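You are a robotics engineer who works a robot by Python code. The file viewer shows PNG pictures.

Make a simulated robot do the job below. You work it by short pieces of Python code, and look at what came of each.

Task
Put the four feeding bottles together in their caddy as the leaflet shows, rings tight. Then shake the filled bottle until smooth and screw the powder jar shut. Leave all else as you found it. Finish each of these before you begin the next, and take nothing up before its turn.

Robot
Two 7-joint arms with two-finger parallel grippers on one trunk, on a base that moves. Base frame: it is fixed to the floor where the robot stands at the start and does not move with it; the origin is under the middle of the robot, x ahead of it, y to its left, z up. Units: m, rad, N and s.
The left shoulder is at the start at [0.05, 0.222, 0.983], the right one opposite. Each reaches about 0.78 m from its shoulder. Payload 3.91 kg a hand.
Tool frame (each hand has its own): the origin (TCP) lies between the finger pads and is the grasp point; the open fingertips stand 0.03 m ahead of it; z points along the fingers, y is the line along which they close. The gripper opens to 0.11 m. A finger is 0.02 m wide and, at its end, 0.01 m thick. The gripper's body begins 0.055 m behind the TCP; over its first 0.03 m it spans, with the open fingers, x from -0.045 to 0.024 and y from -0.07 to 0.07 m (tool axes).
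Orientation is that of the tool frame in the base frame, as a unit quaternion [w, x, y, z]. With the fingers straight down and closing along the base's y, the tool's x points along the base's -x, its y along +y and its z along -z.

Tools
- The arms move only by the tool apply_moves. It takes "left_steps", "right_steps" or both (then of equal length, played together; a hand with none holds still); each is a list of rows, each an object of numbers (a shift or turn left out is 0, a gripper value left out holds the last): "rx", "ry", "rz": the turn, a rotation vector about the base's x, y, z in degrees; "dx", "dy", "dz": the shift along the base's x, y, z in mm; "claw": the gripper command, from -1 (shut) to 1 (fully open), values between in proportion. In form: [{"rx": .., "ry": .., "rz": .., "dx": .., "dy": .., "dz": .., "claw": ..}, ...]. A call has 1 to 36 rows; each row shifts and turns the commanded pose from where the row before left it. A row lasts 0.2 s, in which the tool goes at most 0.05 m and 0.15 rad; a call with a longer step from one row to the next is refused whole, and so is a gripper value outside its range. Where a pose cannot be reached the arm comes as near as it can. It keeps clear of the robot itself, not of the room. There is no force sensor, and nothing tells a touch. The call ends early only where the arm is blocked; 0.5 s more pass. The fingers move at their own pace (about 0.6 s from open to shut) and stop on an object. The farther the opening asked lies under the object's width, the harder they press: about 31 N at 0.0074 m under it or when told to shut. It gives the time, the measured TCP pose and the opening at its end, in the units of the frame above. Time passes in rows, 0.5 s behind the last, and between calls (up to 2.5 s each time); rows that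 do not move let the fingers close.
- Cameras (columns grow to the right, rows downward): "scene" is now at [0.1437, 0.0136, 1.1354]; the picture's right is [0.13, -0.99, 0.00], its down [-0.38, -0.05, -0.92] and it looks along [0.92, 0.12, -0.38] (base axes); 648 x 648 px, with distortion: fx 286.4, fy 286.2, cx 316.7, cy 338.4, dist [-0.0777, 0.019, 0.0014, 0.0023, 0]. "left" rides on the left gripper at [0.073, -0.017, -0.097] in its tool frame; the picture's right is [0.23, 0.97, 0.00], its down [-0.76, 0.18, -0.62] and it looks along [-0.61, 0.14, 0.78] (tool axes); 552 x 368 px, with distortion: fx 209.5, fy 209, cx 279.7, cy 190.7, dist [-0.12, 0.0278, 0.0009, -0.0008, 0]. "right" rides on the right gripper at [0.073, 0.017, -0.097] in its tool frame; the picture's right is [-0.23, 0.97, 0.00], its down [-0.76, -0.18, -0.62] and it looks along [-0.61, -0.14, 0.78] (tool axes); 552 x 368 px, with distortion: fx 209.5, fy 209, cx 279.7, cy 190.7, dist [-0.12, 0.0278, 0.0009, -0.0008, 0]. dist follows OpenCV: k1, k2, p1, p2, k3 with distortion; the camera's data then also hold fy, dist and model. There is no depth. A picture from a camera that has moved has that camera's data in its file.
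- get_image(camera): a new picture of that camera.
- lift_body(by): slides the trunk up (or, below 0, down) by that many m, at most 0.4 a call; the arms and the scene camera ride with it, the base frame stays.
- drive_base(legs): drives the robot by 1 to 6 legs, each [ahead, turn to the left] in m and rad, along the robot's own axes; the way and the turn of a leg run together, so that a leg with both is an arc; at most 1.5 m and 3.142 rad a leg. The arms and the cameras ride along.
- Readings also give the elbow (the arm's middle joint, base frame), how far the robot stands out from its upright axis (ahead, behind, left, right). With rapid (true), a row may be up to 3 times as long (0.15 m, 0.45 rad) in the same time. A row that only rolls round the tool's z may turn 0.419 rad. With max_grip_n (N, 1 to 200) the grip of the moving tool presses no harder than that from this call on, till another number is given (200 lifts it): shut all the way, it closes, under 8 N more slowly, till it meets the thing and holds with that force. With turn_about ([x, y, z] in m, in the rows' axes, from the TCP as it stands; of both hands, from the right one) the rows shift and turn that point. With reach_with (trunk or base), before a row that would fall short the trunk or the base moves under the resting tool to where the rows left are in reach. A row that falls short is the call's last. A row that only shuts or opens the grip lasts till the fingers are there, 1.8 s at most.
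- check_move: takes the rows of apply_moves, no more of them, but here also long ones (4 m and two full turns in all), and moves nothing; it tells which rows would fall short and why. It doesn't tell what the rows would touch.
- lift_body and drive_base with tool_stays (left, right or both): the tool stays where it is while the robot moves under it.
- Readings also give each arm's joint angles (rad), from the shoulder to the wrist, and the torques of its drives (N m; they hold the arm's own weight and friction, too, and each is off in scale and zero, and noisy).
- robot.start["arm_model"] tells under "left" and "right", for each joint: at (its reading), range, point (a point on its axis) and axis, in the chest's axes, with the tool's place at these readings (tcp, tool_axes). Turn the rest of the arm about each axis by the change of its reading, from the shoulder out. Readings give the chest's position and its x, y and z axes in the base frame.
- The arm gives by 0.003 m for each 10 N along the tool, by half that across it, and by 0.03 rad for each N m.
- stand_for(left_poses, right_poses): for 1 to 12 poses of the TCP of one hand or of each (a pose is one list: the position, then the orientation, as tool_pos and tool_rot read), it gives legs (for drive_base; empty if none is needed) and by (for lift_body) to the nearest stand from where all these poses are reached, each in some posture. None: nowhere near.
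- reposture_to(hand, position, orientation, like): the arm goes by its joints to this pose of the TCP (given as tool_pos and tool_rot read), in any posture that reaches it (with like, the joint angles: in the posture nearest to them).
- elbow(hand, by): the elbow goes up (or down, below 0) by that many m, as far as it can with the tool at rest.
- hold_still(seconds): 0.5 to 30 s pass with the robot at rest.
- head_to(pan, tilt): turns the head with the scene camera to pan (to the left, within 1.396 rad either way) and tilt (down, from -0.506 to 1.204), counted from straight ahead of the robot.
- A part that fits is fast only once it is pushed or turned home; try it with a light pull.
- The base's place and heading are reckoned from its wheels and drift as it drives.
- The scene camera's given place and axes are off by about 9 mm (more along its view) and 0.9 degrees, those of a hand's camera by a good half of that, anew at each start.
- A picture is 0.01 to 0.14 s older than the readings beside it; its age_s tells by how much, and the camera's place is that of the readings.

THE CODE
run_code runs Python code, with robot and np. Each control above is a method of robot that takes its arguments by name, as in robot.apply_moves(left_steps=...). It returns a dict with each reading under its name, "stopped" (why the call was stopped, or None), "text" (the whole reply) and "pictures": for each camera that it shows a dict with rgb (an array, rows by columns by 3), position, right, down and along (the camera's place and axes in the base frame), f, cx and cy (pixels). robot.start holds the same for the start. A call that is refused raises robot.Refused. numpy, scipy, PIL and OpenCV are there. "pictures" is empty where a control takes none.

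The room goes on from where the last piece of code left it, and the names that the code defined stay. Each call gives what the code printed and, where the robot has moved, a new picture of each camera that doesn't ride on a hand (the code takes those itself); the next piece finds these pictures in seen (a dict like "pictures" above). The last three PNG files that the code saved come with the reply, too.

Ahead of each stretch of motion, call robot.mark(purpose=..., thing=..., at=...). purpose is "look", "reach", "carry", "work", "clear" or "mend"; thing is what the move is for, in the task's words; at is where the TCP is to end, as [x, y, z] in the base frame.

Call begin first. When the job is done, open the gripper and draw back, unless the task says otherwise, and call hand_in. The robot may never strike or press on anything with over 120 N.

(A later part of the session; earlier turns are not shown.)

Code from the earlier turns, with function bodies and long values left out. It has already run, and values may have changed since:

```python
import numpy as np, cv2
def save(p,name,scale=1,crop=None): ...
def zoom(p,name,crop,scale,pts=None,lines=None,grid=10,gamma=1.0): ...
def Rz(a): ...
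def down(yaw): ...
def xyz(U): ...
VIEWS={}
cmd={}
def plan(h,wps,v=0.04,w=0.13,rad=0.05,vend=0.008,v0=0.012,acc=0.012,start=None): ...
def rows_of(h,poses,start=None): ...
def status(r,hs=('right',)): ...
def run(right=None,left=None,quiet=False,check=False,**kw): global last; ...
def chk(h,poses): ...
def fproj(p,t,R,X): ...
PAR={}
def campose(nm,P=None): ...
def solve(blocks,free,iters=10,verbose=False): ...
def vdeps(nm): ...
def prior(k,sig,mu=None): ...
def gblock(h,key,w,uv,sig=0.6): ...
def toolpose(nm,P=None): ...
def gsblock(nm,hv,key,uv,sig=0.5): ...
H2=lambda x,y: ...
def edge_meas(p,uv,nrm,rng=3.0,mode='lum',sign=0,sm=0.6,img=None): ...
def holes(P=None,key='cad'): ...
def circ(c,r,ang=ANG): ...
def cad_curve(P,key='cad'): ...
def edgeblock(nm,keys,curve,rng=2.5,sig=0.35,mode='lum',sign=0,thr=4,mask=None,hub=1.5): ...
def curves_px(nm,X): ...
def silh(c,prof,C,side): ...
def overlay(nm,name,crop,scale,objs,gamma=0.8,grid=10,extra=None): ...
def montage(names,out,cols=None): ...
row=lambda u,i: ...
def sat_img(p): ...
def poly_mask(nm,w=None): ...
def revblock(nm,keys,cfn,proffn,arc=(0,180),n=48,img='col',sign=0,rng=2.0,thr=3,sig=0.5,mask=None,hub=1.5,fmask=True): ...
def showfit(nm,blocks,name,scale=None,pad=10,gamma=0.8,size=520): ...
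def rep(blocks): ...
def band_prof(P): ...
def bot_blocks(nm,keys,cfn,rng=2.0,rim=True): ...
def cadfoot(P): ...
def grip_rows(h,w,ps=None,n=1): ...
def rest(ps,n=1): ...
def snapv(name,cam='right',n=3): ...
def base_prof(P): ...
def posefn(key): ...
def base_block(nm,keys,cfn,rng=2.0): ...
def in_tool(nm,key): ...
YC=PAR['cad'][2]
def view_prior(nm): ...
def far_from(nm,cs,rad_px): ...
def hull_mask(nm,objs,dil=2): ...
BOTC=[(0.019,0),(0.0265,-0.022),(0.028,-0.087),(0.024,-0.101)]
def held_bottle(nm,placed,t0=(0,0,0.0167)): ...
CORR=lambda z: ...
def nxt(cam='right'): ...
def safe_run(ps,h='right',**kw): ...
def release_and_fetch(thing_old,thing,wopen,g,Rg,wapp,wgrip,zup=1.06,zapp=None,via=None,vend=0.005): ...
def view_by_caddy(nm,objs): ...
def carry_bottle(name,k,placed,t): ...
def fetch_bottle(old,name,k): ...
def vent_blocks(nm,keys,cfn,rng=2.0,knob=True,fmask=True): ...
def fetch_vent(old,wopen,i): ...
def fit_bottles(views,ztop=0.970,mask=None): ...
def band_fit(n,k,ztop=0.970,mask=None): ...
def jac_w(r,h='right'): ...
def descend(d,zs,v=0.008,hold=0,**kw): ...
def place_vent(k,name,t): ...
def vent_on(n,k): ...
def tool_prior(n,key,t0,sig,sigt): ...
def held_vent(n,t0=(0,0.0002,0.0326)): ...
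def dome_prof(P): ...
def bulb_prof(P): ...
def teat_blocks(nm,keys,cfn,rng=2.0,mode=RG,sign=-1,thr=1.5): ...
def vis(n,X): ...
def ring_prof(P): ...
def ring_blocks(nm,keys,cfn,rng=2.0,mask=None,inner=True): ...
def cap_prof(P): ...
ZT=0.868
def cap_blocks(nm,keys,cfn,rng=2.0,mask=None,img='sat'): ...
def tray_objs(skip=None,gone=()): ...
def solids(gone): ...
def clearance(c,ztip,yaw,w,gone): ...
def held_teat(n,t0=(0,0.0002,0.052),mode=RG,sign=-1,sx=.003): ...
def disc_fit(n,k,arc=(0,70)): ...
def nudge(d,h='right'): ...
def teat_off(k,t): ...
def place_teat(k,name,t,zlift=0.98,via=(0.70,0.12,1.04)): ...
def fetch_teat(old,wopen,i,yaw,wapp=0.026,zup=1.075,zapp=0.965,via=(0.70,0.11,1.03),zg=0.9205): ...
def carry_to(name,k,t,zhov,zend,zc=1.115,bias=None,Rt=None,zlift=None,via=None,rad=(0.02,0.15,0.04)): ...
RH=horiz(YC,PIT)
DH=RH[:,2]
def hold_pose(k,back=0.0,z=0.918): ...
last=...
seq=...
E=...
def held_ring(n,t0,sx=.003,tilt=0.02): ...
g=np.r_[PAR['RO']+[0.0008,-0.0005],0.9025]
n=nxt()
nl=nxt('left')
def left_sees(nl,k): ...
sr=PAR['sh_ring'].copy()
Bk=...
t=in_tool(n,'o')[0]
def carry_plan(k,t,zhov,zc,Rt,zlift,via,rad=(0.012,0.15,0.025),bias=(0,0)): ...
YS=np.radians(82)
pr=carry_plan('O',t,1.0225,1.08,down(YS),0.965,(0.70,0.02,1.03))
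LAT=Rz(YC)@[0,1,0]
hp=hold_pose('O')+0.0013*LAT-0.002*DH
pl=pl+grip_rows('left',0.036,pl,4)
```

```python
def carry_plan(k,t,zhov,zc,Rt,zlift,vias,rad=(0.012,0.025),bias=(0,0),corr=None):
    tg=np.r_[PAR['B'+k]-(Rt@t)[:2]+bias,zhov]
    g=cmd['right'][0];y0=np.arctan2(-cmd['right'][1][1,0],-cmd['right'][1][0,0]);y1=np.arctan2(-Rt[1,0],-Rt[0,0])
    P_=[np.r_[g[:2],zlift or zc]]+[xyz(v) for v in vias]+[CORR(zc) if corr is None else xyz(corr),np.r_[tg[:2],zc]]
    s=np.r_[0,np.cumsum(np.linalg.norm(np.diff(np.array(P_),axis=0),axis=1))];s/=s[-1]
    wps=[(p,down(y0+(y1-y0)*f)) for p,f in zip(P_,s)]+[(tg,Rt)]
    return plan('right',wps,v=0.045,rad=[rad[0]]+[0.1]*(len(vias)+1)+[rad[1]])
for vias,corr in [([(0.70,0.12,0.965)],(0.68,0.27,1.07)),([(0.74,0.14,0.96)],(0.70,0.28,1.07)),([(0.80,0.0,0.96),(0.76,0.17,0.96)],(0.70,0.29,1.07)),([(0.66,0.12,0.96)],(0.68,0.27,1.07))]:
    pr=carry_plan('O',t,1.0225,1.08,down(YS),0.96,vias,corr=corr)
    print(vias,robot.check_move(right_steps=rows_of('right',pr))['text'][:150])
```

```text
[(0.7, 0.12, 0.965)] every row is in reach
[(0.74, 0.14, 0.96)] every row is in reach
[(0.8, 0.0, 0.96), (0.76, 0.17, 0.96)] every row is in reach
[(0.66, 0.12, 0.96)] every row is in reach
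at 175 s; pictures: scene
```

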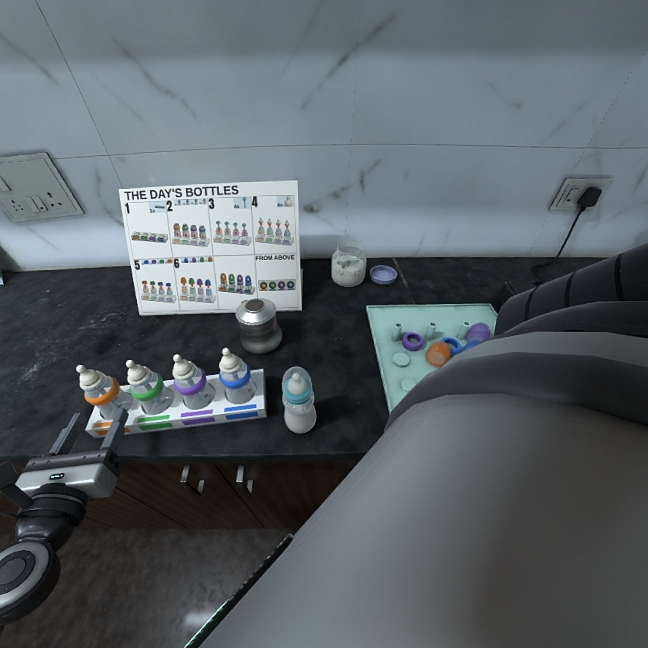

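```python
OBST={'steel':(PAR['steelT'][:2],0.047,0.970),'filled':(PAR['fillT'][:2],0.03,1.014)}
for k in 'OGPB':
    OBST['B'+k]=(PAR['B'+k],0.022,1.009);OBST['C'+k]=(PAR['C'+k],0.024,0.915)
for i in range(1,5): OBST[f'Q{i}']=(PAR[f'V{i}'],0.009,0.912)
def path_clear(ps,below=0.035,rad=0.04,skip=()):
    Q=np.array([cmd['right'][0]]+[p[0] for p in ps]);Q=np.vstack([np.linspace(Q[i],Q[i+1],6) for i in range(len(Q)-1)]);out={}
    for k,(c,r,zt) in OBST.items():
        if k in skip: continue
        dh=np.linalg.norm(Q[:,:2]-c,axis=1)-r
        d=np.minimum.reduce([np.maximum(dh-a,Q[:,2]+b-zt) for a,b in[(rad,-below),(0.085,0.055),(0.11,0.068)]])
        out[k]=round(float(d.min())*1000)
    return {k:v for k,v in sorted(out.items(),key=lambda x:x[1])[:5]}
pr=carry_plan('O',t,1.0225,1.08,down(YS),0.965,[(0.71,0.13,0.968)],corr=(0.68,0.27,1.075))
print(path_clear(pr,skip=['BO']))
c_=run(right=pr,left=pl,check=True)
if 'every row' in c_['text']:
    robot.mark(purpose="carry",thing='orange ring, onto the orange bottle',at=list(np.r_[PAR['BO'],0.995]))
    run(right=pr,left=pl)
    n=nxt();nl=nxt('left');zoom(VIEWS[n],'r.png',(200,60,360,220),5);zoom(VIEWS[nl],'l.png',(150,0,450,220),4)
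```

```text
{'CG': -2, 'BG': 15, 'CB': 15, 'CO': 16, 'BB': 20}
25 rows: every row is in reach
t=181.0 right pos [0.4545 0.6923 1.0207] err mm [-1.9 -0.  -1.8] deg [ 0.06 -0.25 -0.19] w 0.0415
   q [ 1.47 -0.03 -1.43  0.88 -1.75  1.62 -2.69] tau [23.15 -0.87  5.8  -0.17 -0.04  0.18  0.16] elb [0.52 0.41 1.2 ] chest z 1.2294
t=181.0 left pos [0.4406 0.6876 0.9198] err mm [-0.3 -0.2 -0.1] deg [-0.03  0.1  -0.21] w 0.0463
   q [ 0.68  0.57 -1.32  1.57  2.05  0.37  1.98] tau [11.5   0.72  5.01  3.74 -0.45  0.39  0.  ] elb [-0.02  0.62  1.03] chest z 1.2294
at 181 s; pictures: scene, r.png, l.png
```

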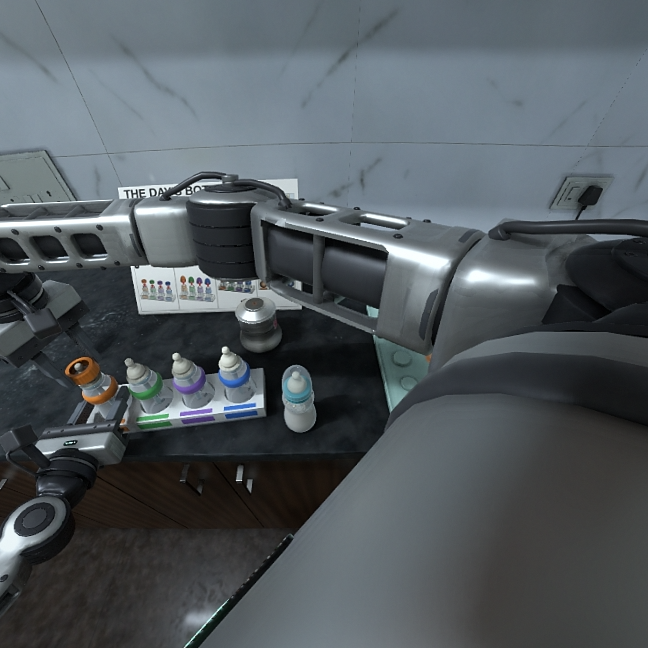

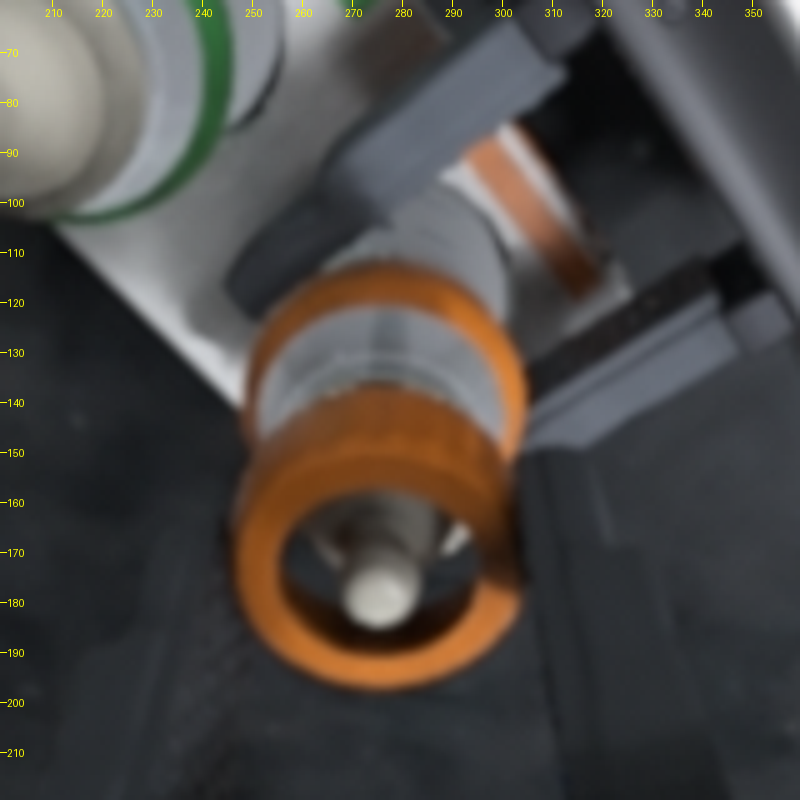

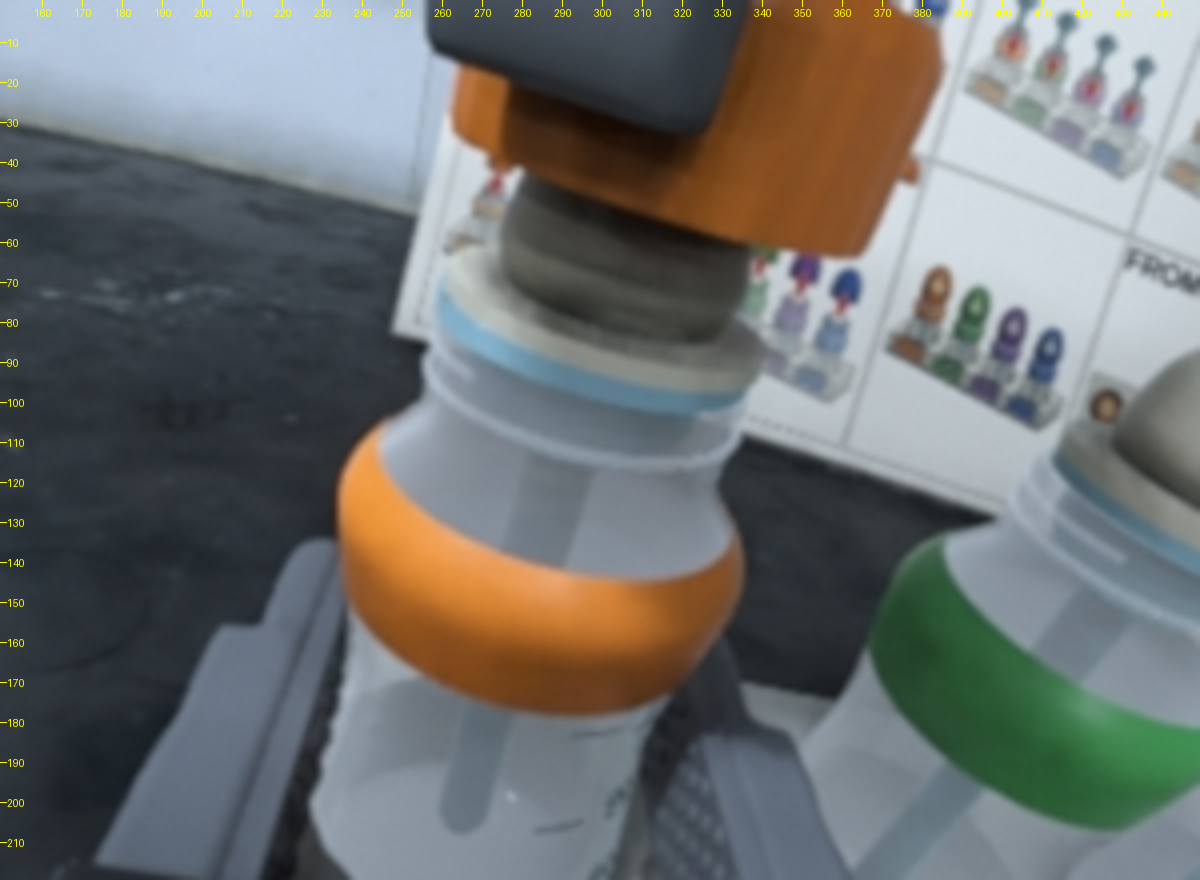

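```python
def ring_vs_bottle_R(n,k,t):
    t2,Bk=held_ring(n,t,sx=.0007,tilt=0.005);o=PAR['o'][:3].copy()
    m=hull_mask(n,[(o,[(0.021,0),(0.021,-0.017)])],2)
    tb,B2=band_fit(n,k,mask=m);rep(B2);d=tb-o;print('right cam: to go',d*1000,'bottle',tb);return d,t2,Bk+B2
def side_edges(nm,key,cfn,r,zs,img='sat',sign=-1,rng=3,thr=3,sig=0.7):
    """vertical side outlines of a cylinder (radius fn r) at heights zs"""
    p=VIEWS[nm];t,R=campose(nm)
    def curve(P):
        c=cfn(P);d=t[:2]-c[:2];D=np.linalg.norm(d);ph=np.arctan2(d[1],d[0]);rr=r(P);a=np.arccos(rr/D)
        return np.array([[c[0]+rr*np.cos(ph+s*a),c[1]+rr*np.sin(ph+s*a),c[2]+z] for s in(1,-1) for z in zs])
    X=curve(PAR);uv=fproj(p,t,R,X);tn=fproj(p,t,R,X+[0,0,1e-4])-uv;tn/=np.linalg.norm(tn,axis=1)[:,None];nr=np.stack([-tn[:,1],tn[:,0]],1)
    c=cfn(PAR);out=fproj(p,t,R,X+(X-c)*[0.01,0.01,0])-uv;nr*=np.sign((out*nr).sum(1))[:,None]
    o,st=edge_meas(p,uv,nr,rng,'lum',sign,img=sat_img(p)) if isinstance(img,str) and img=='sat' else edge_meas(p,uv,nr,rng,img,sign)
    ok=st>thr;m=(uv+nr*o[:,None])[ok];nr=nr[ok]
    def f(P): return ((fproj(p,*campose(nm,P),curve(P)[ok])-m)*nr).sum(1)/sig
    f.m=m;f.nm=nm;f.uv=lambda:fproj(p,*campose(nm),curve(PAR));f.sig=sig
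    return (vdeps(nm)+[key],f,1.5)
def ring_vs_bottle_L(nl,k,dz):
    """dz: ring top over bottle top, as expected"""
    PAR['tb']=np.r_[PAR['B'+k]-0.002*DH[:2],0.970];c0=PAR['tb'].copy();cf=lambda P:P['tb']
    for it in range(4):
        B2=[revblock(nl,['tb'],cf,lambda P:P['sh_bot'][2:4],arc=(0,75),img='sat',sign=1,rng=4 if it<2 else 2,thr=5),revblock(nl,['tb'],cf,band_prof,arc=(0,90),n=72,img='sat',sign=-1,rng=4 if it<2 else 2,thr=5)]
        solve(B2+[prior('tb',[.003,.003,.002],c0)],['tb'],2)
    tb=PAR['tb'].copy();PAR['rl']=tb+[0,0,dz];c0=PAR['rl'].copy()
    for it in range(4):
        Bk=[revblock(nl,['rl'],lambda P:P['rl'],lambda P:[0.0206,-0.017],arc=(0,72),n=96,img='sat',sign=-1,rng=6 if it<2 else 2,thr=3,fmask=False),
            side_edges(nl,'rl',lambda P:P['rl'],lambda P:0.0208,np.linspace(-0.0155,-0.004,8),rng=6 if it<2 else 2)]
        solve(Bk+[prior('rl',[.002,.002,.002],c0)],['rl'],2)
    d=tb-PAR['rl'];rep(B2+Bk);print('left cam: to go',d*1000,'lateral',round(d@LAT*1000,2),'ring top over bottle top',round(-d[2]*1000,1));return d,B2+Bk
dR,t2,b1=ring_vs_bottle_R(n,'O',t);print('lateral',dR@LAT*1000)
dL,b2=ring_vs_bottle_L(nl,'O',-dR[2])
showfit(n,b1,'a.png',size=600);showfit(nl,b2,'b.png',size=600);montage(['a.png','b.png'],'r.png')
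```

```text
r56 [ 0.4542  0.6907  1.0056  0.0007 -0.0025] (array([0.0014, 0.0004, 0.0153]), array([-0.0016, -0.0016, -1.    ]))
r56 54 rms 0.42 mean -0.20 | r56 72 rms 0.20 mean 0.09 | 
r56 22 rms 0.44 mean -0.30 | r56 26 rms 0.43 mean 0.29 | 
right cam: to go [  1.4388   2.2896 -35.6963] bottle [0.4556 0.693  0.9699]
lateral 1.6979084717262007
l57 20 rms 0.24 mean 0.16 | l57 18 rms 0.29 mean -0.18 | l57 4 rms 0.42 mean -0.06 | l57 10 rms 0.07 mean -0.01 | 
left cam: to go [ -0.5995   1.3092 -33.1697] lateral 1.43 ring top over bottle top 33.2
at 181 s; pictures: r.png
```

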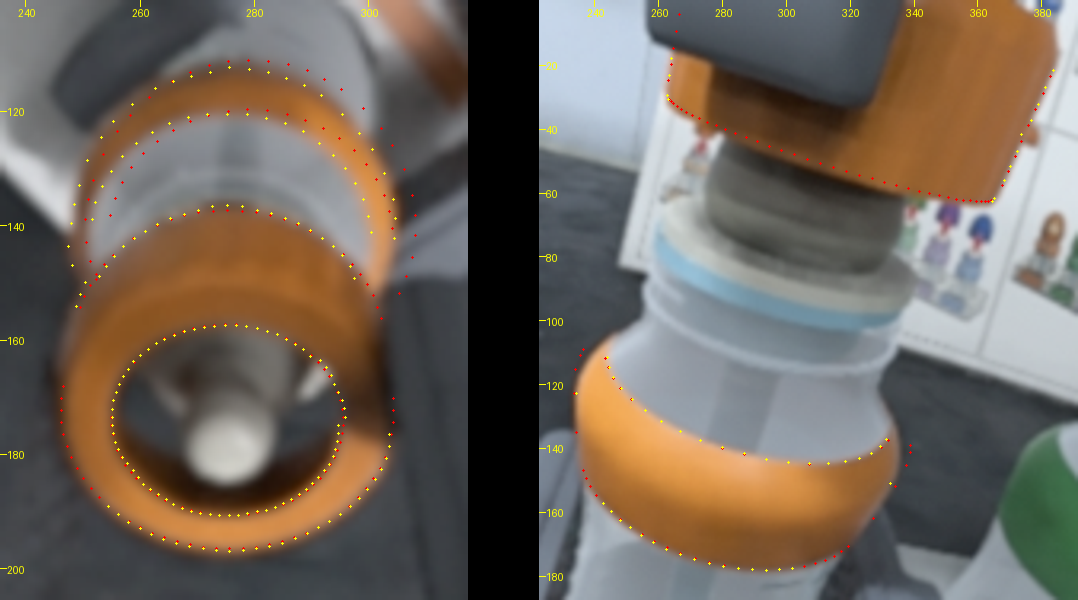

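```python
def ring_vs_bottle_R(n,k,t):
    x,R=toolpose(n);c0=x+R@np.array(t);PAR['o']=np.r_[c0,0,0]
    for it in range(3):
        Bk=[revblock(n,['o'],posefn('o'),ring_prof,arc=(0,180),n=72,img='sat',sign=-1,rng=2,thr=3),revblock(n,['o'],posefn('o'),lambda P:[P['sh_ring'][1],0],arc=(0,180),n=72,img='col',rng=2,thr=3)]
        solve(Bk+[tool_prior(n,'o',t,[.002,.001,.00005],0.003)],['o'],3)
    t2=in_tool(n,'o')[0];o=PAR['o'][:3].copy()
    m=hull_mask(n,[(o,[(0.021,0),(0.021,-0.017)])],2)
    tb,B2=band_fit(n,k,mask=m);rep(Bk+B2);d=tb-o;print('right cam: in hand',t2*1000,'to go',d*1000,'lat',round(d@LAT*1000,2),'bottle',tb);return d,t2,R[:,1]
def ring_look(k,t,show=True):
    n=nxt();nl=nxt('left')
    dR,t2,yv=ring_vs_bottle_R(n,k,t);dL,b2=ring_vs_bottle_L(nl,k,-dR[2])
    A=np.array([yv[:2],0.4*np.array([-yv[1],yv[0]]),LAT[:2]]);b=np.array([dR[:2]@yv[:2],0.4*dR[:2]@np.array([-yv[1],yv[0]]),dL@LAT])
    d=np.linalg.lstsq(A,b,rcond=None)[0];print('joint to go',d*1000)
    zoom(VIEWS[n],'a.png',(215,85,335,215),4.6);zoom(VIEWS[nl],'b.png',(210,0,410,190),3.2);montage(['a.png','b.png'],'r.png');return d,n,nl
descend([0.0006,0.0022],[1.0105],v=0.006)
d,n,nl=ring_look('O',t)
```

```text
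t=181.8 right pos [0.4567 0.6952 1.0108] err mm [-0.3  0.7  0.3] deg [ 0.06 -0.25 -0.19] w 0.0415
   q [ 1.45 -0.04 -1.44  0.85 -1.76  1.6  -2.71] tau [22.73 -0.86  5.45 -0.09 -0.11  0.09  0.14] elb [0.52 0.41 1.2 ] chest z 1.2294
r58 52 rms 0.60 mean -0.40 | r58 67 rms 0.18 mean -0.07 | r58 22 rms 0.33 mean -0.22 | r58 26 rms 0.43 mean 0.26 | 
right cam: in hand [ 0.6168  0.0959 16.6548] to go [ -0.1241  -0.9885 -24.1127] lat -0.89 bottle [0.4562 0.6934 0.97  ]
l59 20 rms 0.26 mean 0.18 | l59 19 rms 0.25 mean -0.14 | l59 38 rms 0.24 mean -0.03 | l59 9 rms 0.11 mean -0.08 | 
left cam: to go [ -1.9072  -1.529  -21.0209] lateral -0.83 ring top over bottle top 21.0
joint to go [-0.1204 -0.9269]
at 182 s; pictures: scene, r.png
```

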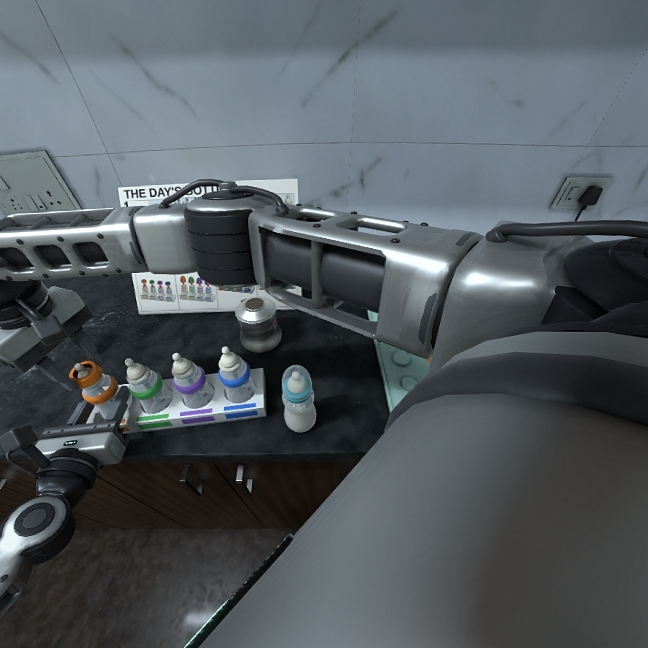

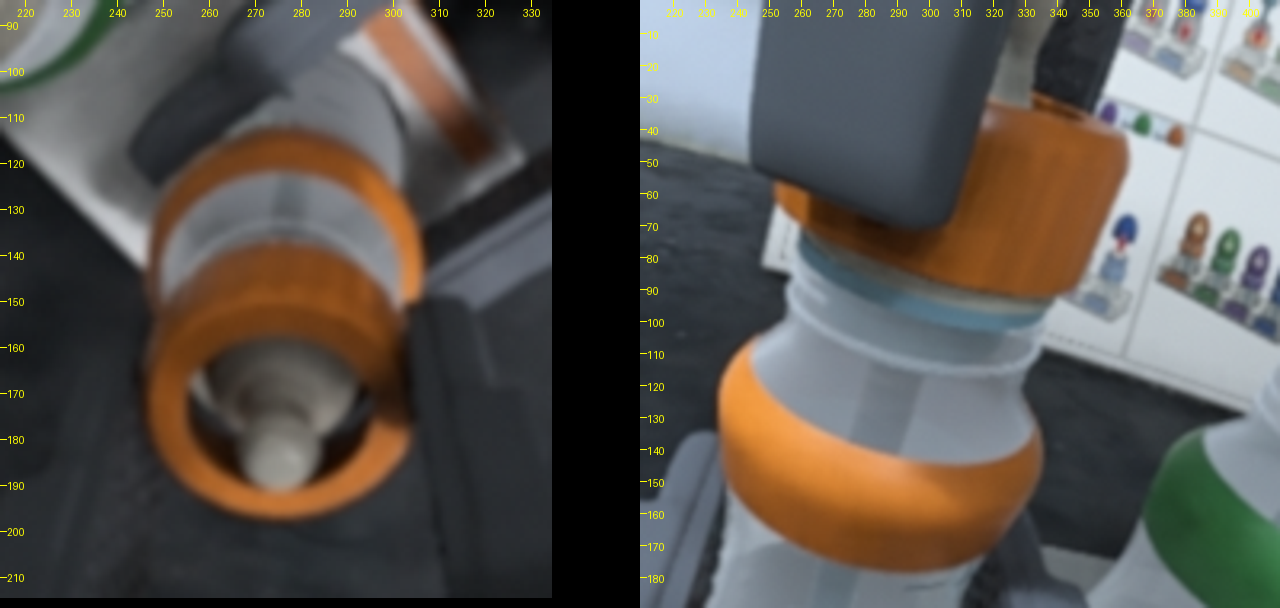

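```python
robot.mark(purpose="work",thing='orange ring: set on the thread and screw tight',at=list(np.r_[PAR['BO'],0.993]))
c=cmd['right'][0]+[-0.0001,-0.0011,0]
run(right=plan('right',[(c-[0,0,0.001],None),(np.r_[c[:2],0.999],None)],v=0.004,rad=0.001,v0=0.003,vend=0.003))
status(last,('left',))
d,n,nl=ring_look('O',t)
```

```text
t=182.8 right pos [0.4551 0.6939 1.0071] err mm [-1.8  0.5  8.1] deg [ 0.41  0.05 -0.03] w 0.0415
   q [ 1.44 -0.04 -1.44  0.86 -1.76  1.58 -2.71] tau [13.84 -1.21  1.98 -1.05 -0.3  -0.14  0.09] elb [0.52 0.41 1.19] chest z 1.2293
t=182.8 left pos [0.4394 0.6891 0.9191] err mm [-1.5  1.3 -0.8] deg [-0.3  -0.18 -0.01] w 0.0463
   q [ 0.67  0.57 -1.31  1.56  2.04  0.36  2.  ] tau [12.77 -0.98  6.08  5.6  -0.98  0.28 -0.16] elb [-0.01  0.62  1.03] chest z 1.2293
r60 49 rms 0.53 mean -0.36 | r60 61 rms 0.35 mean -0.14 | r60 21 rms 0.23 mean -0.16 | r60 24 rms 0.39 mean 0.23 | 
right cam: in hand [ 0.5619  0.2133 16.658 ] to go [ -0.2031   0.0338 -19.6294] lat 0.1 bottle [0.455  0.6928 0.9699]
l61 20 rms 0.26 mean 0.18 | l61 18 rms 0.31 mean -0.17 | l61 38 rms 0.19 mean 0.04 | l61 8 rms 0.16 mean 0.01 | 
left cam: to go [ -1.6884  -0.1389 -17.9231] lateral 0.42 ring top over bottle top 17.9
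joint to go [-0.1859  0.3225]
at 183 s; pictures: scene, r.png
```

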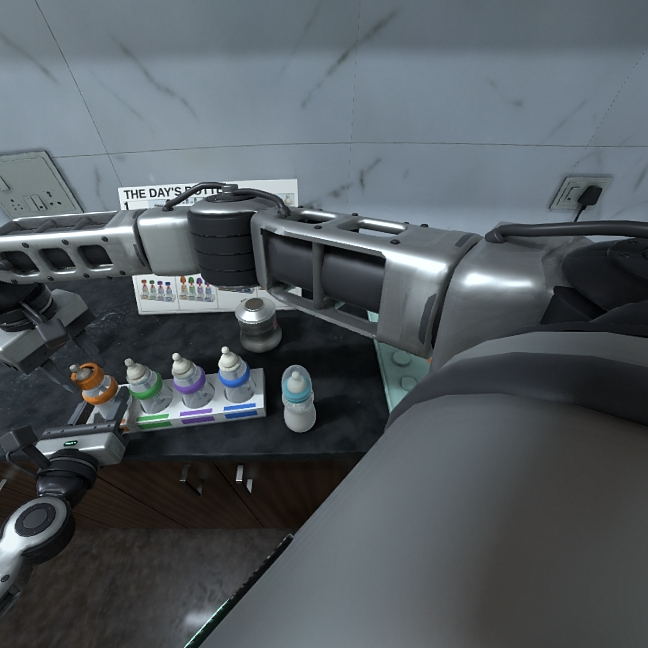

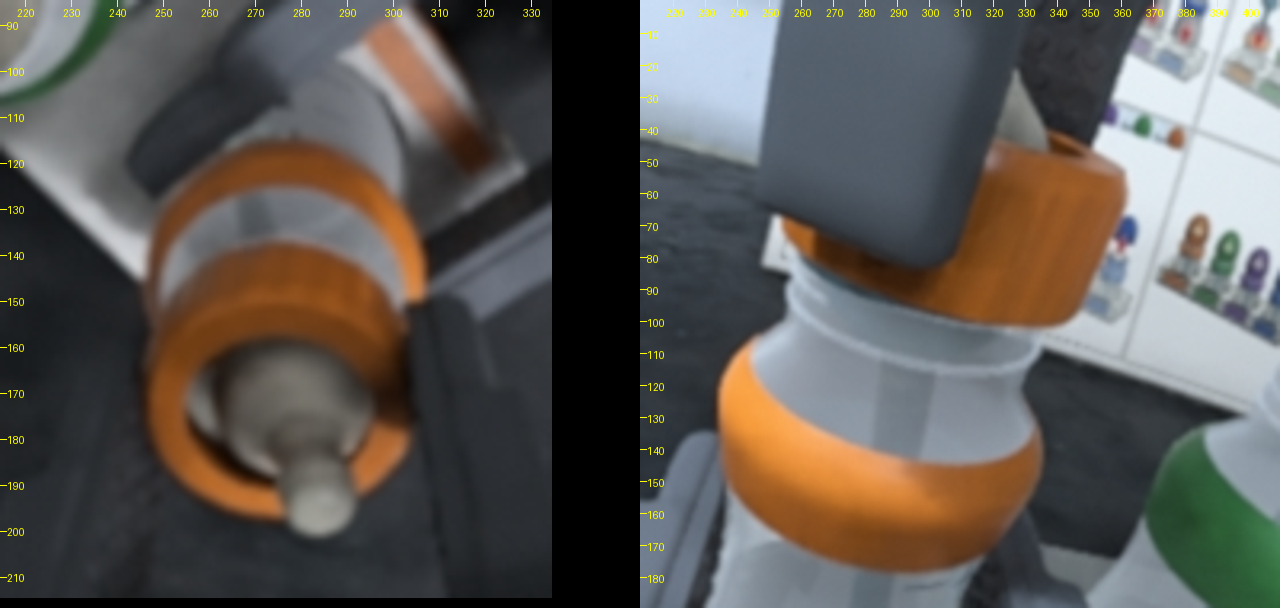

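```python
robot.mark(purpose="mend",thing='orange ring, caught on the teat',at=list(np.r_[cmd['right'][0][:2],1.0135]))
c=cmd['right'][0]
run(right=rest(plan('right',[(np.r_[c[:2],1.0135],None)],v=0.005,v0=0.004,vend=0.003),1))
status(last,('left',))
d,n,nl=ring_look('O',t)
zoom(VIEWS[nl],'l.png',(230,20,380,130),8)
```

```text
t=183.9 right pos [0.4573 0.6931 1.0135] err mm [ 0.4 -0.3  0. ] deg [ 0.06 -0.25 -0.28] w 0.0415
   q [ 1.46 -0.03 -1.44  0.87 -1.75  1.6  -2.7 ] tau [23.13 -1.29  5.73 -0.43  0.02  0.22  0.11] elb [0.52 0.41 1.2 ] chest z 1.2288
t=183.9 left pos [0.441  0.6898 0.9208] err mm [0.1 2.  0.9] deg [-0.02  0.03 -0.19] w 0.0463
   q [ 0.68  0.57 -1.32  1.57  2.06  0.37  1.98] tau [11.34  1.14  5.06  3.5  -0.44  0.4   0.04] elb [-0.01  0.62  1.03] chest z 1.2288
r62 52 rms 0.64 mean -0.42 | r62 66 rms 0.17 mean 0.04 | r62 22 rms 0.44 mean -0.30 | r62 25 rms 0.40 mean 0.27 | 
right cam: in hand [ 0.6894  0.1174 16.6639] to go [ -0.1842   0.8569 -26.5238] lat 0.87 bottle [0.4563 0.693  0.9699]
l63 20 rms 0.22 mean 0.15 | l63 19 rms 0.23 mean -0.15 | l63 38 rms 0.39 mean -0.05 | l63 10 rms 0.52 mean -0.35 | 
left cam: to go [ -2.2914   0.471  -24.1884] lateral 1.19 ring top over bottle top 24.2
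joint to go [-0.1664  1.1461]
at 184 s; pictures: scene, r.png, l.png
```

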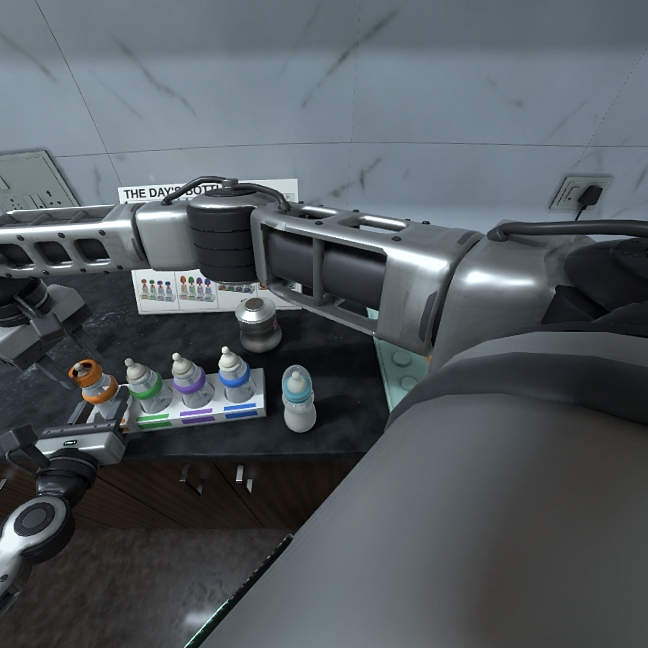

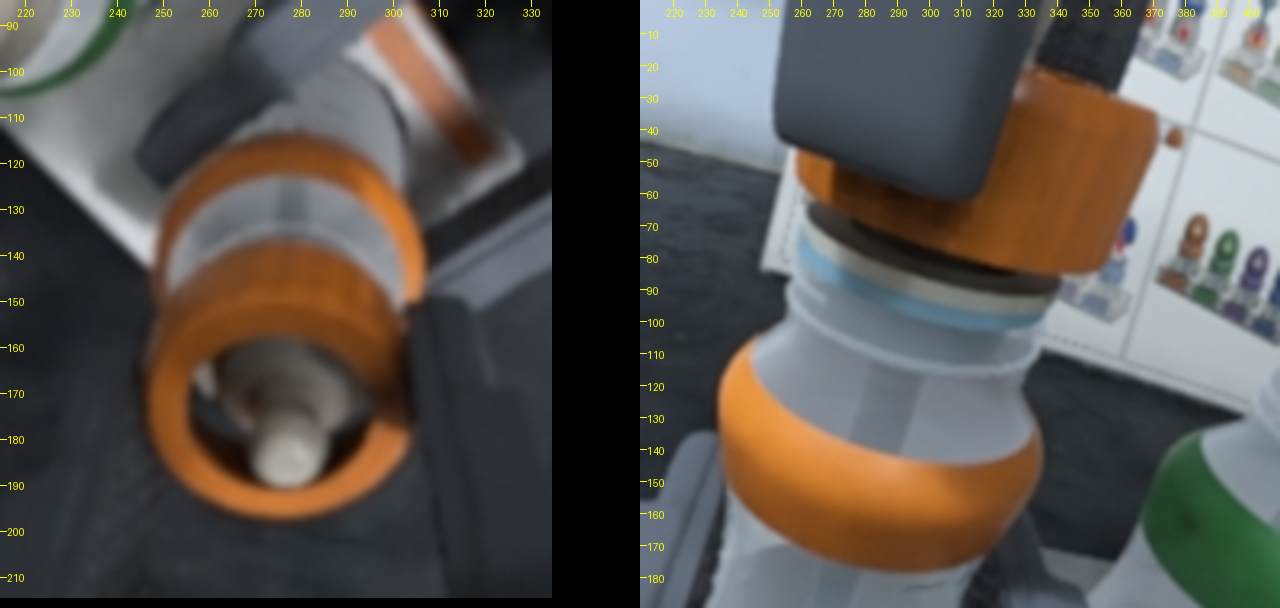

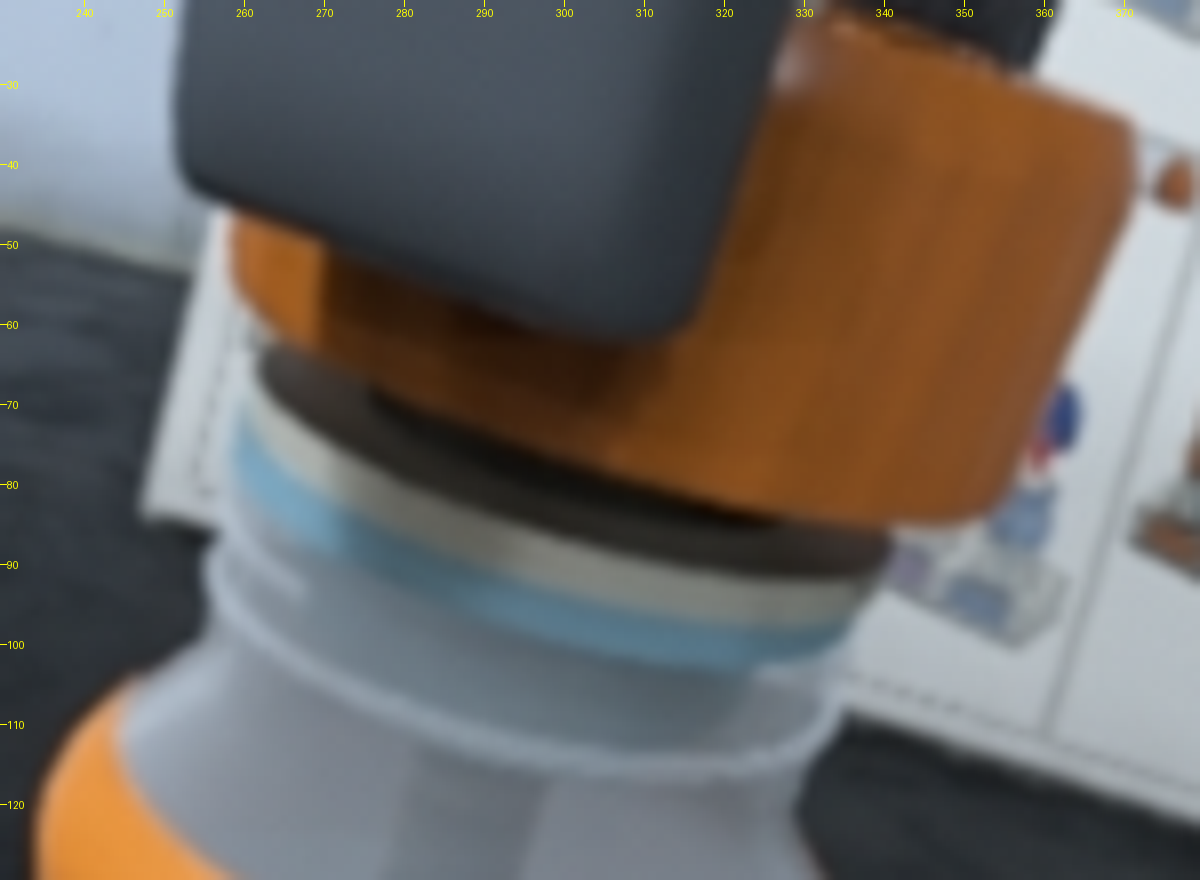

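```python
def nipple_fit(n,k,z=1.0030):
    PAR['np']=np.r_[PAR['B'+k],z];c0=PAR['np'].copy()
    pf=lambda P:[[0.0053*np.cos(a),0.0053*np.sin(a)] for a in np.linspace(-0.6,1.5,14)]
    for it in range(4):
        Bk=[revblock(n,['np'],lambda P:P['np'],pf,arc=(75,180),n=48,img=[0,0.3,0.7],sign=-1,rng=4 if it<2 else 2,thr=3,fmask=False)]
        solve(Bk+[prior('np',[.003,.003,.00005],c0)],['np'],2)
    return PAR['np'].copy(),Bk
def flange_L(nl,tb):
    out=[]
    for z0,z1,mode in [(0.0003,0.0017,'vent'),(0.0023,0.0037,'teat')]:
        PAR['fl']=tb.copy()
        for it in range(3):
            b=side_edges(nl,'fl',lambda P:P['fl'],lambda P:0.0181,np.linspace(z0,z1,4),img='col',sign=0,rng=3,thr=2)
            solve([b,prior('fl',[.001,.001,.0001],tb)],['fl'],2)
        out.append(round((PAR['fl']-tb)@LAT*1000,2))
    return out
ims=[]
for n_,nl_ in [('r56','l57'),('r58','l59'),('r62','l63')]:
    dR,t2,yv=ring_vs_bottle_R(n_,'O',t);tb=PAR['tb'].copy();o=PAR['o'][:3].copy()
    q,Bk=nipple_fit(n_,'O');rep(Bk);print('teat-bottle',(q-tb)*1000,'teat-ring',(q-o)*1000)
    showfit(n_,Bk,n_+'.png',size=400);ims.append(n_+'.png')
    ring_vs_bottle_L(nl_,'O',-dR[2]);print('left cam lateral vent, teat vs bottle',flange_L(nl_,PAR['tb'].copy()))
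montage(ims,'r.png')
```

```text
r56 53 rms 0.74 mean -0.48 | r56 72 rms 0.19 mean -0.08 | r56 22 rms 0.44 mean -0.30 | r56 26 rms 0.43 mean 0.29 | 
right cam: in hand [ 0.6358  0.1199 16.653 ] to go [  1.0774   1.5169 -34.3757] lat 1.08 bottle [0.4556 0.693  0.9699]
r56 28 rms 0.22 mean 0.05 | 
teat-bottle [-0.1094  1.4176 33.1208] teat-ring [ 0.9679  2.9345 -1.2549]
l57 20 rms 0.24 mean 0.16 | l57 18 rms 0.29 mean -0.18 | l57 37 rms 0.67 mean 0.15 | l57 11 rms 0.47 mean -0.27 | 
left cam: to go [ -1.0002   1.2144 -32.5441] lateral 1.47 ring top over bottle top 32.5
left cam lateral vent, teat vs bottle [np.float64(0.2), np.float64(0.83)]
r58 52 rms 0.60 mean -0.40 | r58 67 rms 0.18 mean -0.07 | r58 22 rms 0.33 mean -0.22 | r58 26 rms 0.43 mean 0.26 | 
right cam: in hand [ 0.6168  0.0959 16.6548] to go [ -0.1241  -0.9885 -24.1127] lat -0.89 bottle [0.4562 0.6934 0.97  ]
r58 28 rms 0.34 mean -0.06 | 
teat-bottle [ 0.0662  1.7989 32.9817] teat-ring [-0.0579  0.8103  8.869 ]
l59 20 rms 0.26 mean 0.18 | l59 19 rms 0.25 mean -0.14 | l59 38 rms 0.24 mean -0.03 | l59 9 rms 0.11 mean -0.08 | 
left cam: to go [ -1.9072  -1.529  -21.0209] lateral -0.83 ring top over bottle top 21.0
left cam lateral vent, teat vs bottle [np.float64(0.04), np.float64(-0.92)]
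r62 52 rms 0.64 mean -0.42 | r62 66 rms 0.17 mean 0.04 | r62 22 rms 0.44 mean -0.30 | r62 25 rms 0.40 mean 0.27 | 
right cam: in hand [ 0.6894  0.1174 16.6639] to go [ -0.1842   0.8569 -26.5238] lat 0.87 bottle [0.4563 0.693  0.9699]
r62 27 rms 0.23 mean -0.01 | 
teat-bottle [-0.5698  1.4072 33.1036] teat-ring [-0.7539  2.264   6.5798]
l63 20 rms 0.22 mean 0.15 | l63 19 rms 0.23 mean -0.15 | l63 38 rms 0.39 mean -0.05 | l63 10 rms 0.52 mean -0.35 | 
left cam: to go [ -2.2914   0.471  -24.1884] lateral 1.19 ring top over bottle top 24.2
left cam lateral vent, teat vs bottle [np.float64(0.22), np.float64(-0.38)]
at 184 s; pictures: r.png
```

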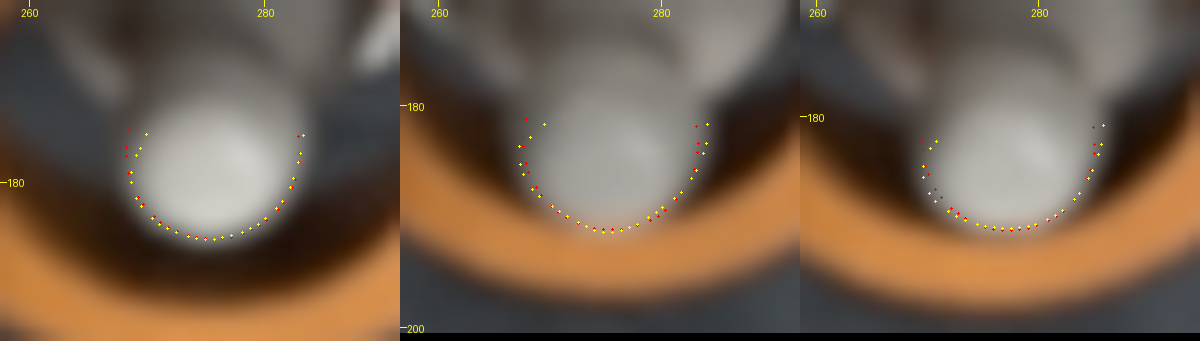

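```python
for nl_,dz,nm in [('l57',0.034,'a.png'),('l63',0.026,'b.png')]:
    ring_vs_bottle_L(nl_,'O',dz);tb=PAR['tb'].copy();print(tb)
    L=[]
    for r_,z_ in [(0.0181,0.0),(0.0181,0.002),(0.0181,0.004),(0.0186,-0.007)]:
        L.append(curves_px(nl_,circ(tb+[0,0,z_],r_,np.linspace(0,2*np.pi,100))[0]))
    zoom(VIEWS[nl_],nm,(245,45,355,125),9,lines=L)
montage(['a.png','b.png'],'l.png',1)
zoom(VIEWS['l55'],'l2.png',(235,0,440,130),6)
```

```text
l57 20 rms 0.24 mean 0.16 | l57 18 rms 0.29 mean -0.18 | l57 37 rms 0.68 mean 0.15 | l57 11 rms 0.47 mean -0.28 | 
left cam: to go [ -1.004    1.2144 -32.5415] lateral 1.47 ring top over bottle top 32.5
[0.4523 0.6929 0.9712]
l63 20 rms 0.22 mean 0.15 | l63 19 rms 0.23 mean -0.15 | l63 38 rms 0.39 mean -0.05 | l63 10 rms 0.52 mean -0.35 | 
left cam: to go [ -2.2984   0.4703 -24.1862] lateral 1.19 ring top over bottle top 24.2
[0.453  0.694  0.9717]
at 184 s; pictures: l.png, l2.png
```

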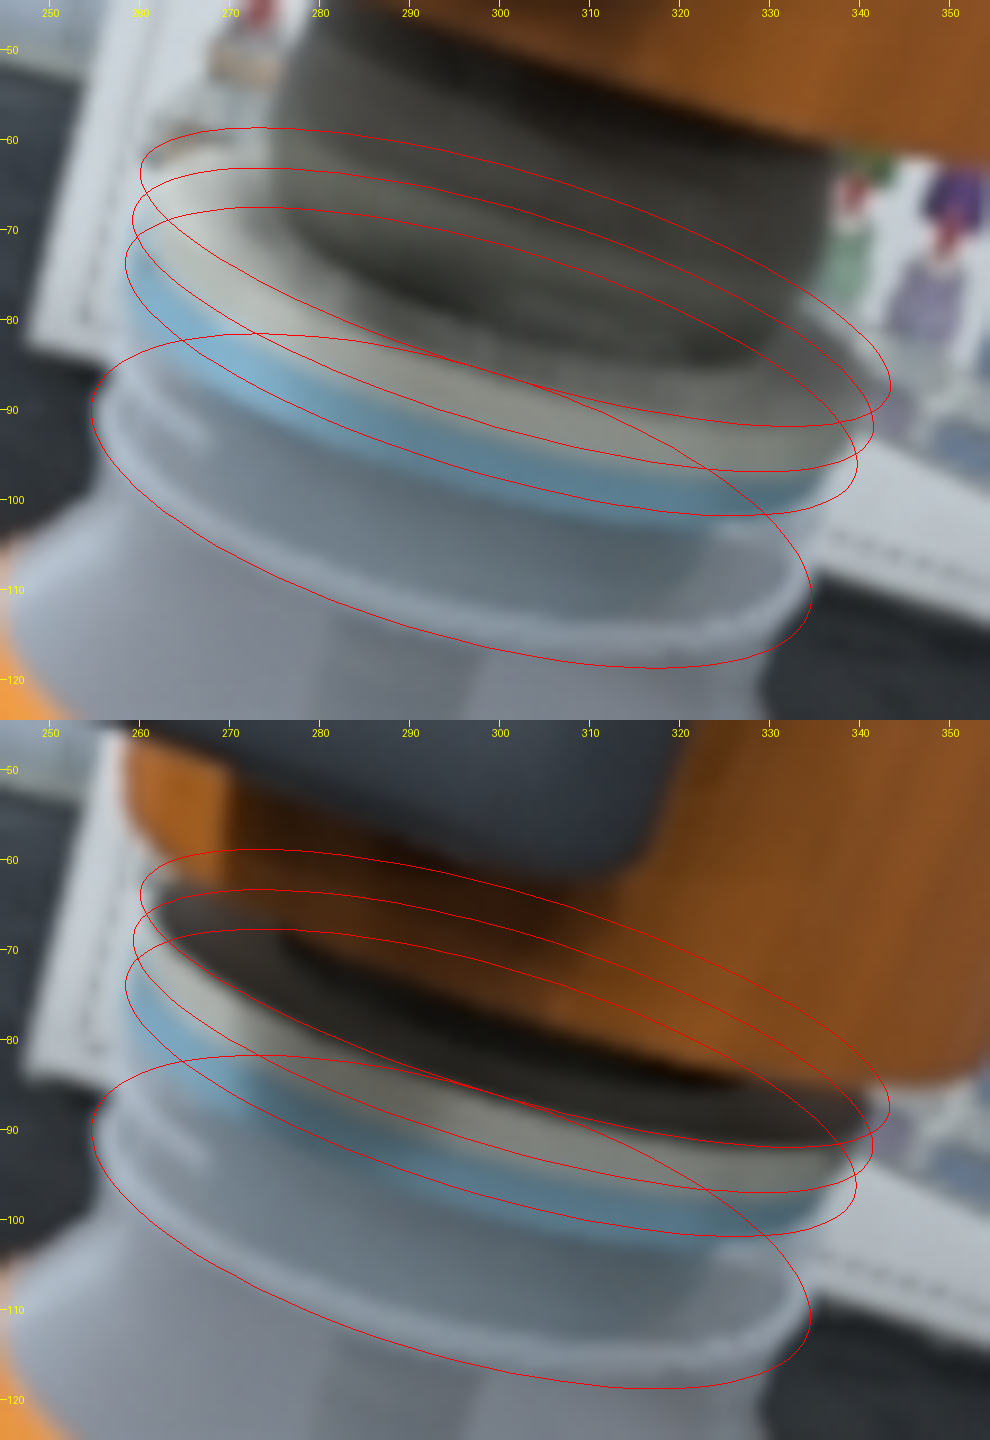

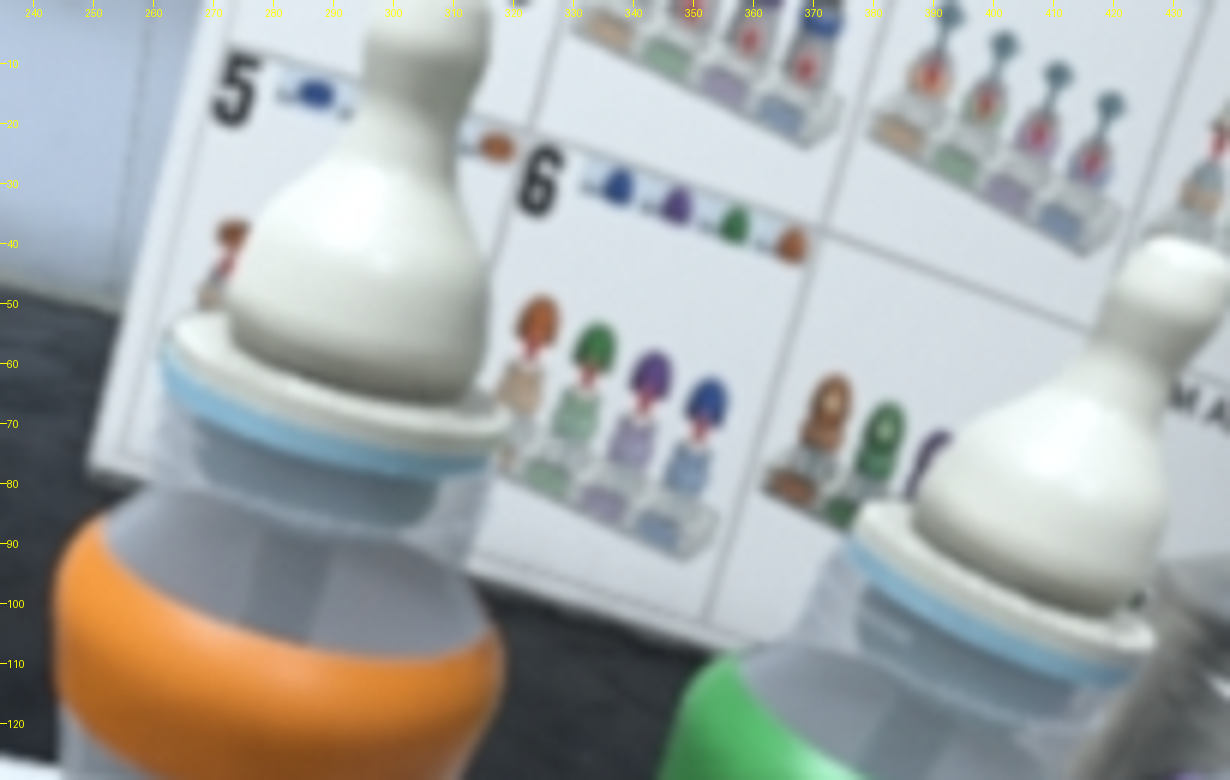

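```python
robot.mark(purpose="work",thing='orange ring: set on the thread and screw tight',at=list(np.r_[PAR['BO'],0.993]))
c=cmd['right'][0]+[-0.0006,0.0014,0]
run(right=plan('right',[(c-[0,0,0.0015],None),(np.r_[c[:2],1.0092],None)],v=0.003,rad=0.001,v0=0.003,vend=0.003))
d,n,nl=ring_look('O',t);q,Bk=nipple_fit(n,'O',1.0048);print('teat-ring',(q-PAR['o'][:3])*1000)
```

```text
t=184.6 right pos [0.457 0.694 1.01 ] err mm [ 0.7 -0.8  0.8] deg [ 0.21 -0.42 -0.11] w 0.0415
   q [ 1.45 -0.04 -1.44  0.85 -1.76  1.6  -2.71] tau [22.21 -1.39  5.24 -0.38 -0.09  0.09  0.05] elb [0.52 0.41 1.2 ] chest z 1.2288
r64 53 rms 0.62 mean -0.42 | r64 67 rms 0.19 mean -0.07 | r64 22 rms 0.38 mean -0.26 | r64 26 rms 0.42 mean 0.28 | 
right cam: in hand [ 0.6147  0.1096 16.6554] to go [  0.0192  -1.0863 -23.3336] lat -1.03 bottle [0.4571 0.6924 0.9698]
l65 20 rms 0.26 mean 0.18 | l65 18 rms 0.27 mean -0.15 | l65 38 rms 0.21 mean -0.06 | l65 9 rms 0.27 mean -0.18 | 
left cam: to go [ -2.0175  -1.2503 -21.3345] lateral -0.53 ring top over bottle top 21.3
joint to go [ 0.0466 -0.6282]
teat-ring [-1.1127 -1.275  11.6796]
at 185 s; pictures: scene, r.png
```

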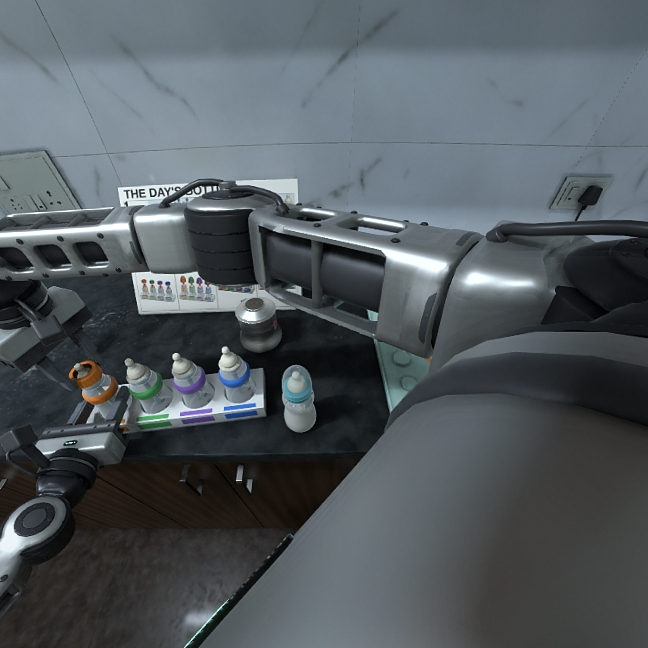

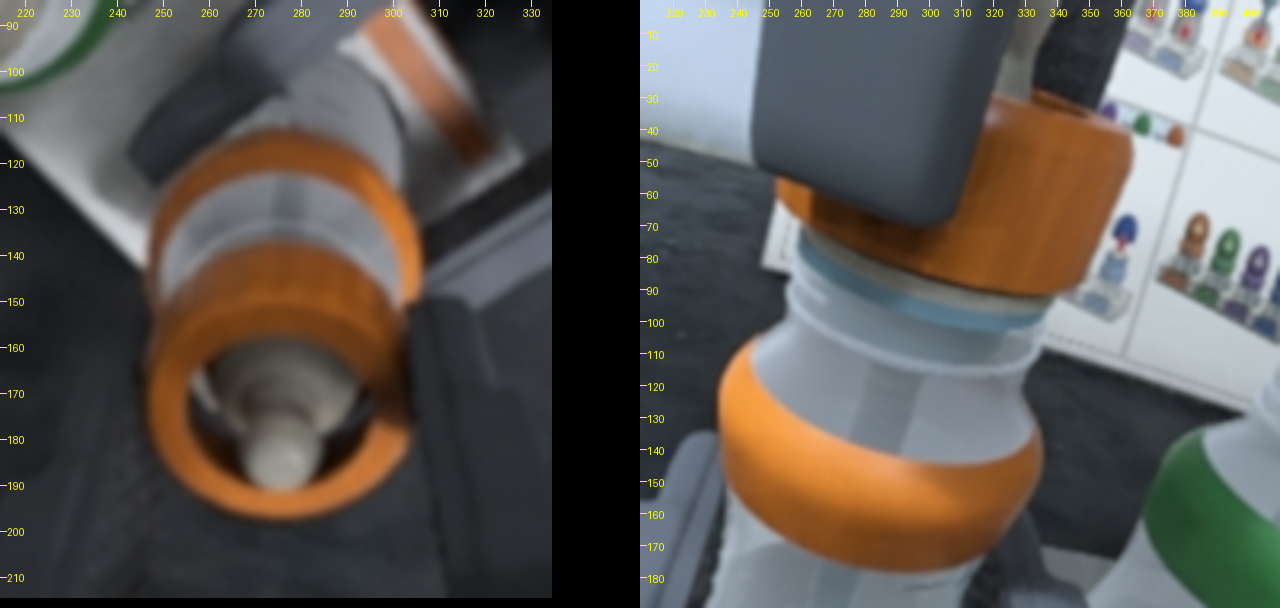

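```python
c=cmd['right'][0]+[-0.0003,0.0,0]
run(right=plan('right',[(np.r_[c[:2],1.0042],None)],v=0.002,v0=0.003,vend=0.003))
d,n,nl=ring_look('O',t)
```

```text
t=185.4 right pos [0.455 0.694 1.01 ] err mm [-1.  -0.8  5.8] deg [-0.01 -0.16 -0.19] w 0.0415
   q [ 1.45 -0.05 -1.44  0.84 -1.76  1.59 -2.71] tau [17.61 -1.3   3.46 -0.8  -0.11 -0.11  0.08] elb [0.52 0.41 1.19] chest z 1.2289
r66 52 rms 0.59 mean -0.40 | r66 66 rms 0.20 mean -0.08 | r66 22 rms 0.32 mean -0.21 | r66 25 rms 0.40 mean 0.25 | 
right cam: in hand [ 0.6155  0.0617 16.6526] to go [  0.3231  -0.8882 -22.8928] lat -0.95 bottle [0.4557 0.692  0.9701]
l67 20 rms 0.28 mean 0.19 | l67 19 rms 0.26 mean -0.16 | l67 38 rms 0.30 mean -0.03 | l67 9 rms 0.25 mean -0.17 | 
left cam: to go [ -1.2223  -1.4207 -19.972 ] lateral -0.95 ring top over bottle top 20.0
joint to go [ 0.323  -0.8896]
at 185 s; pictures: scene, r.png
```

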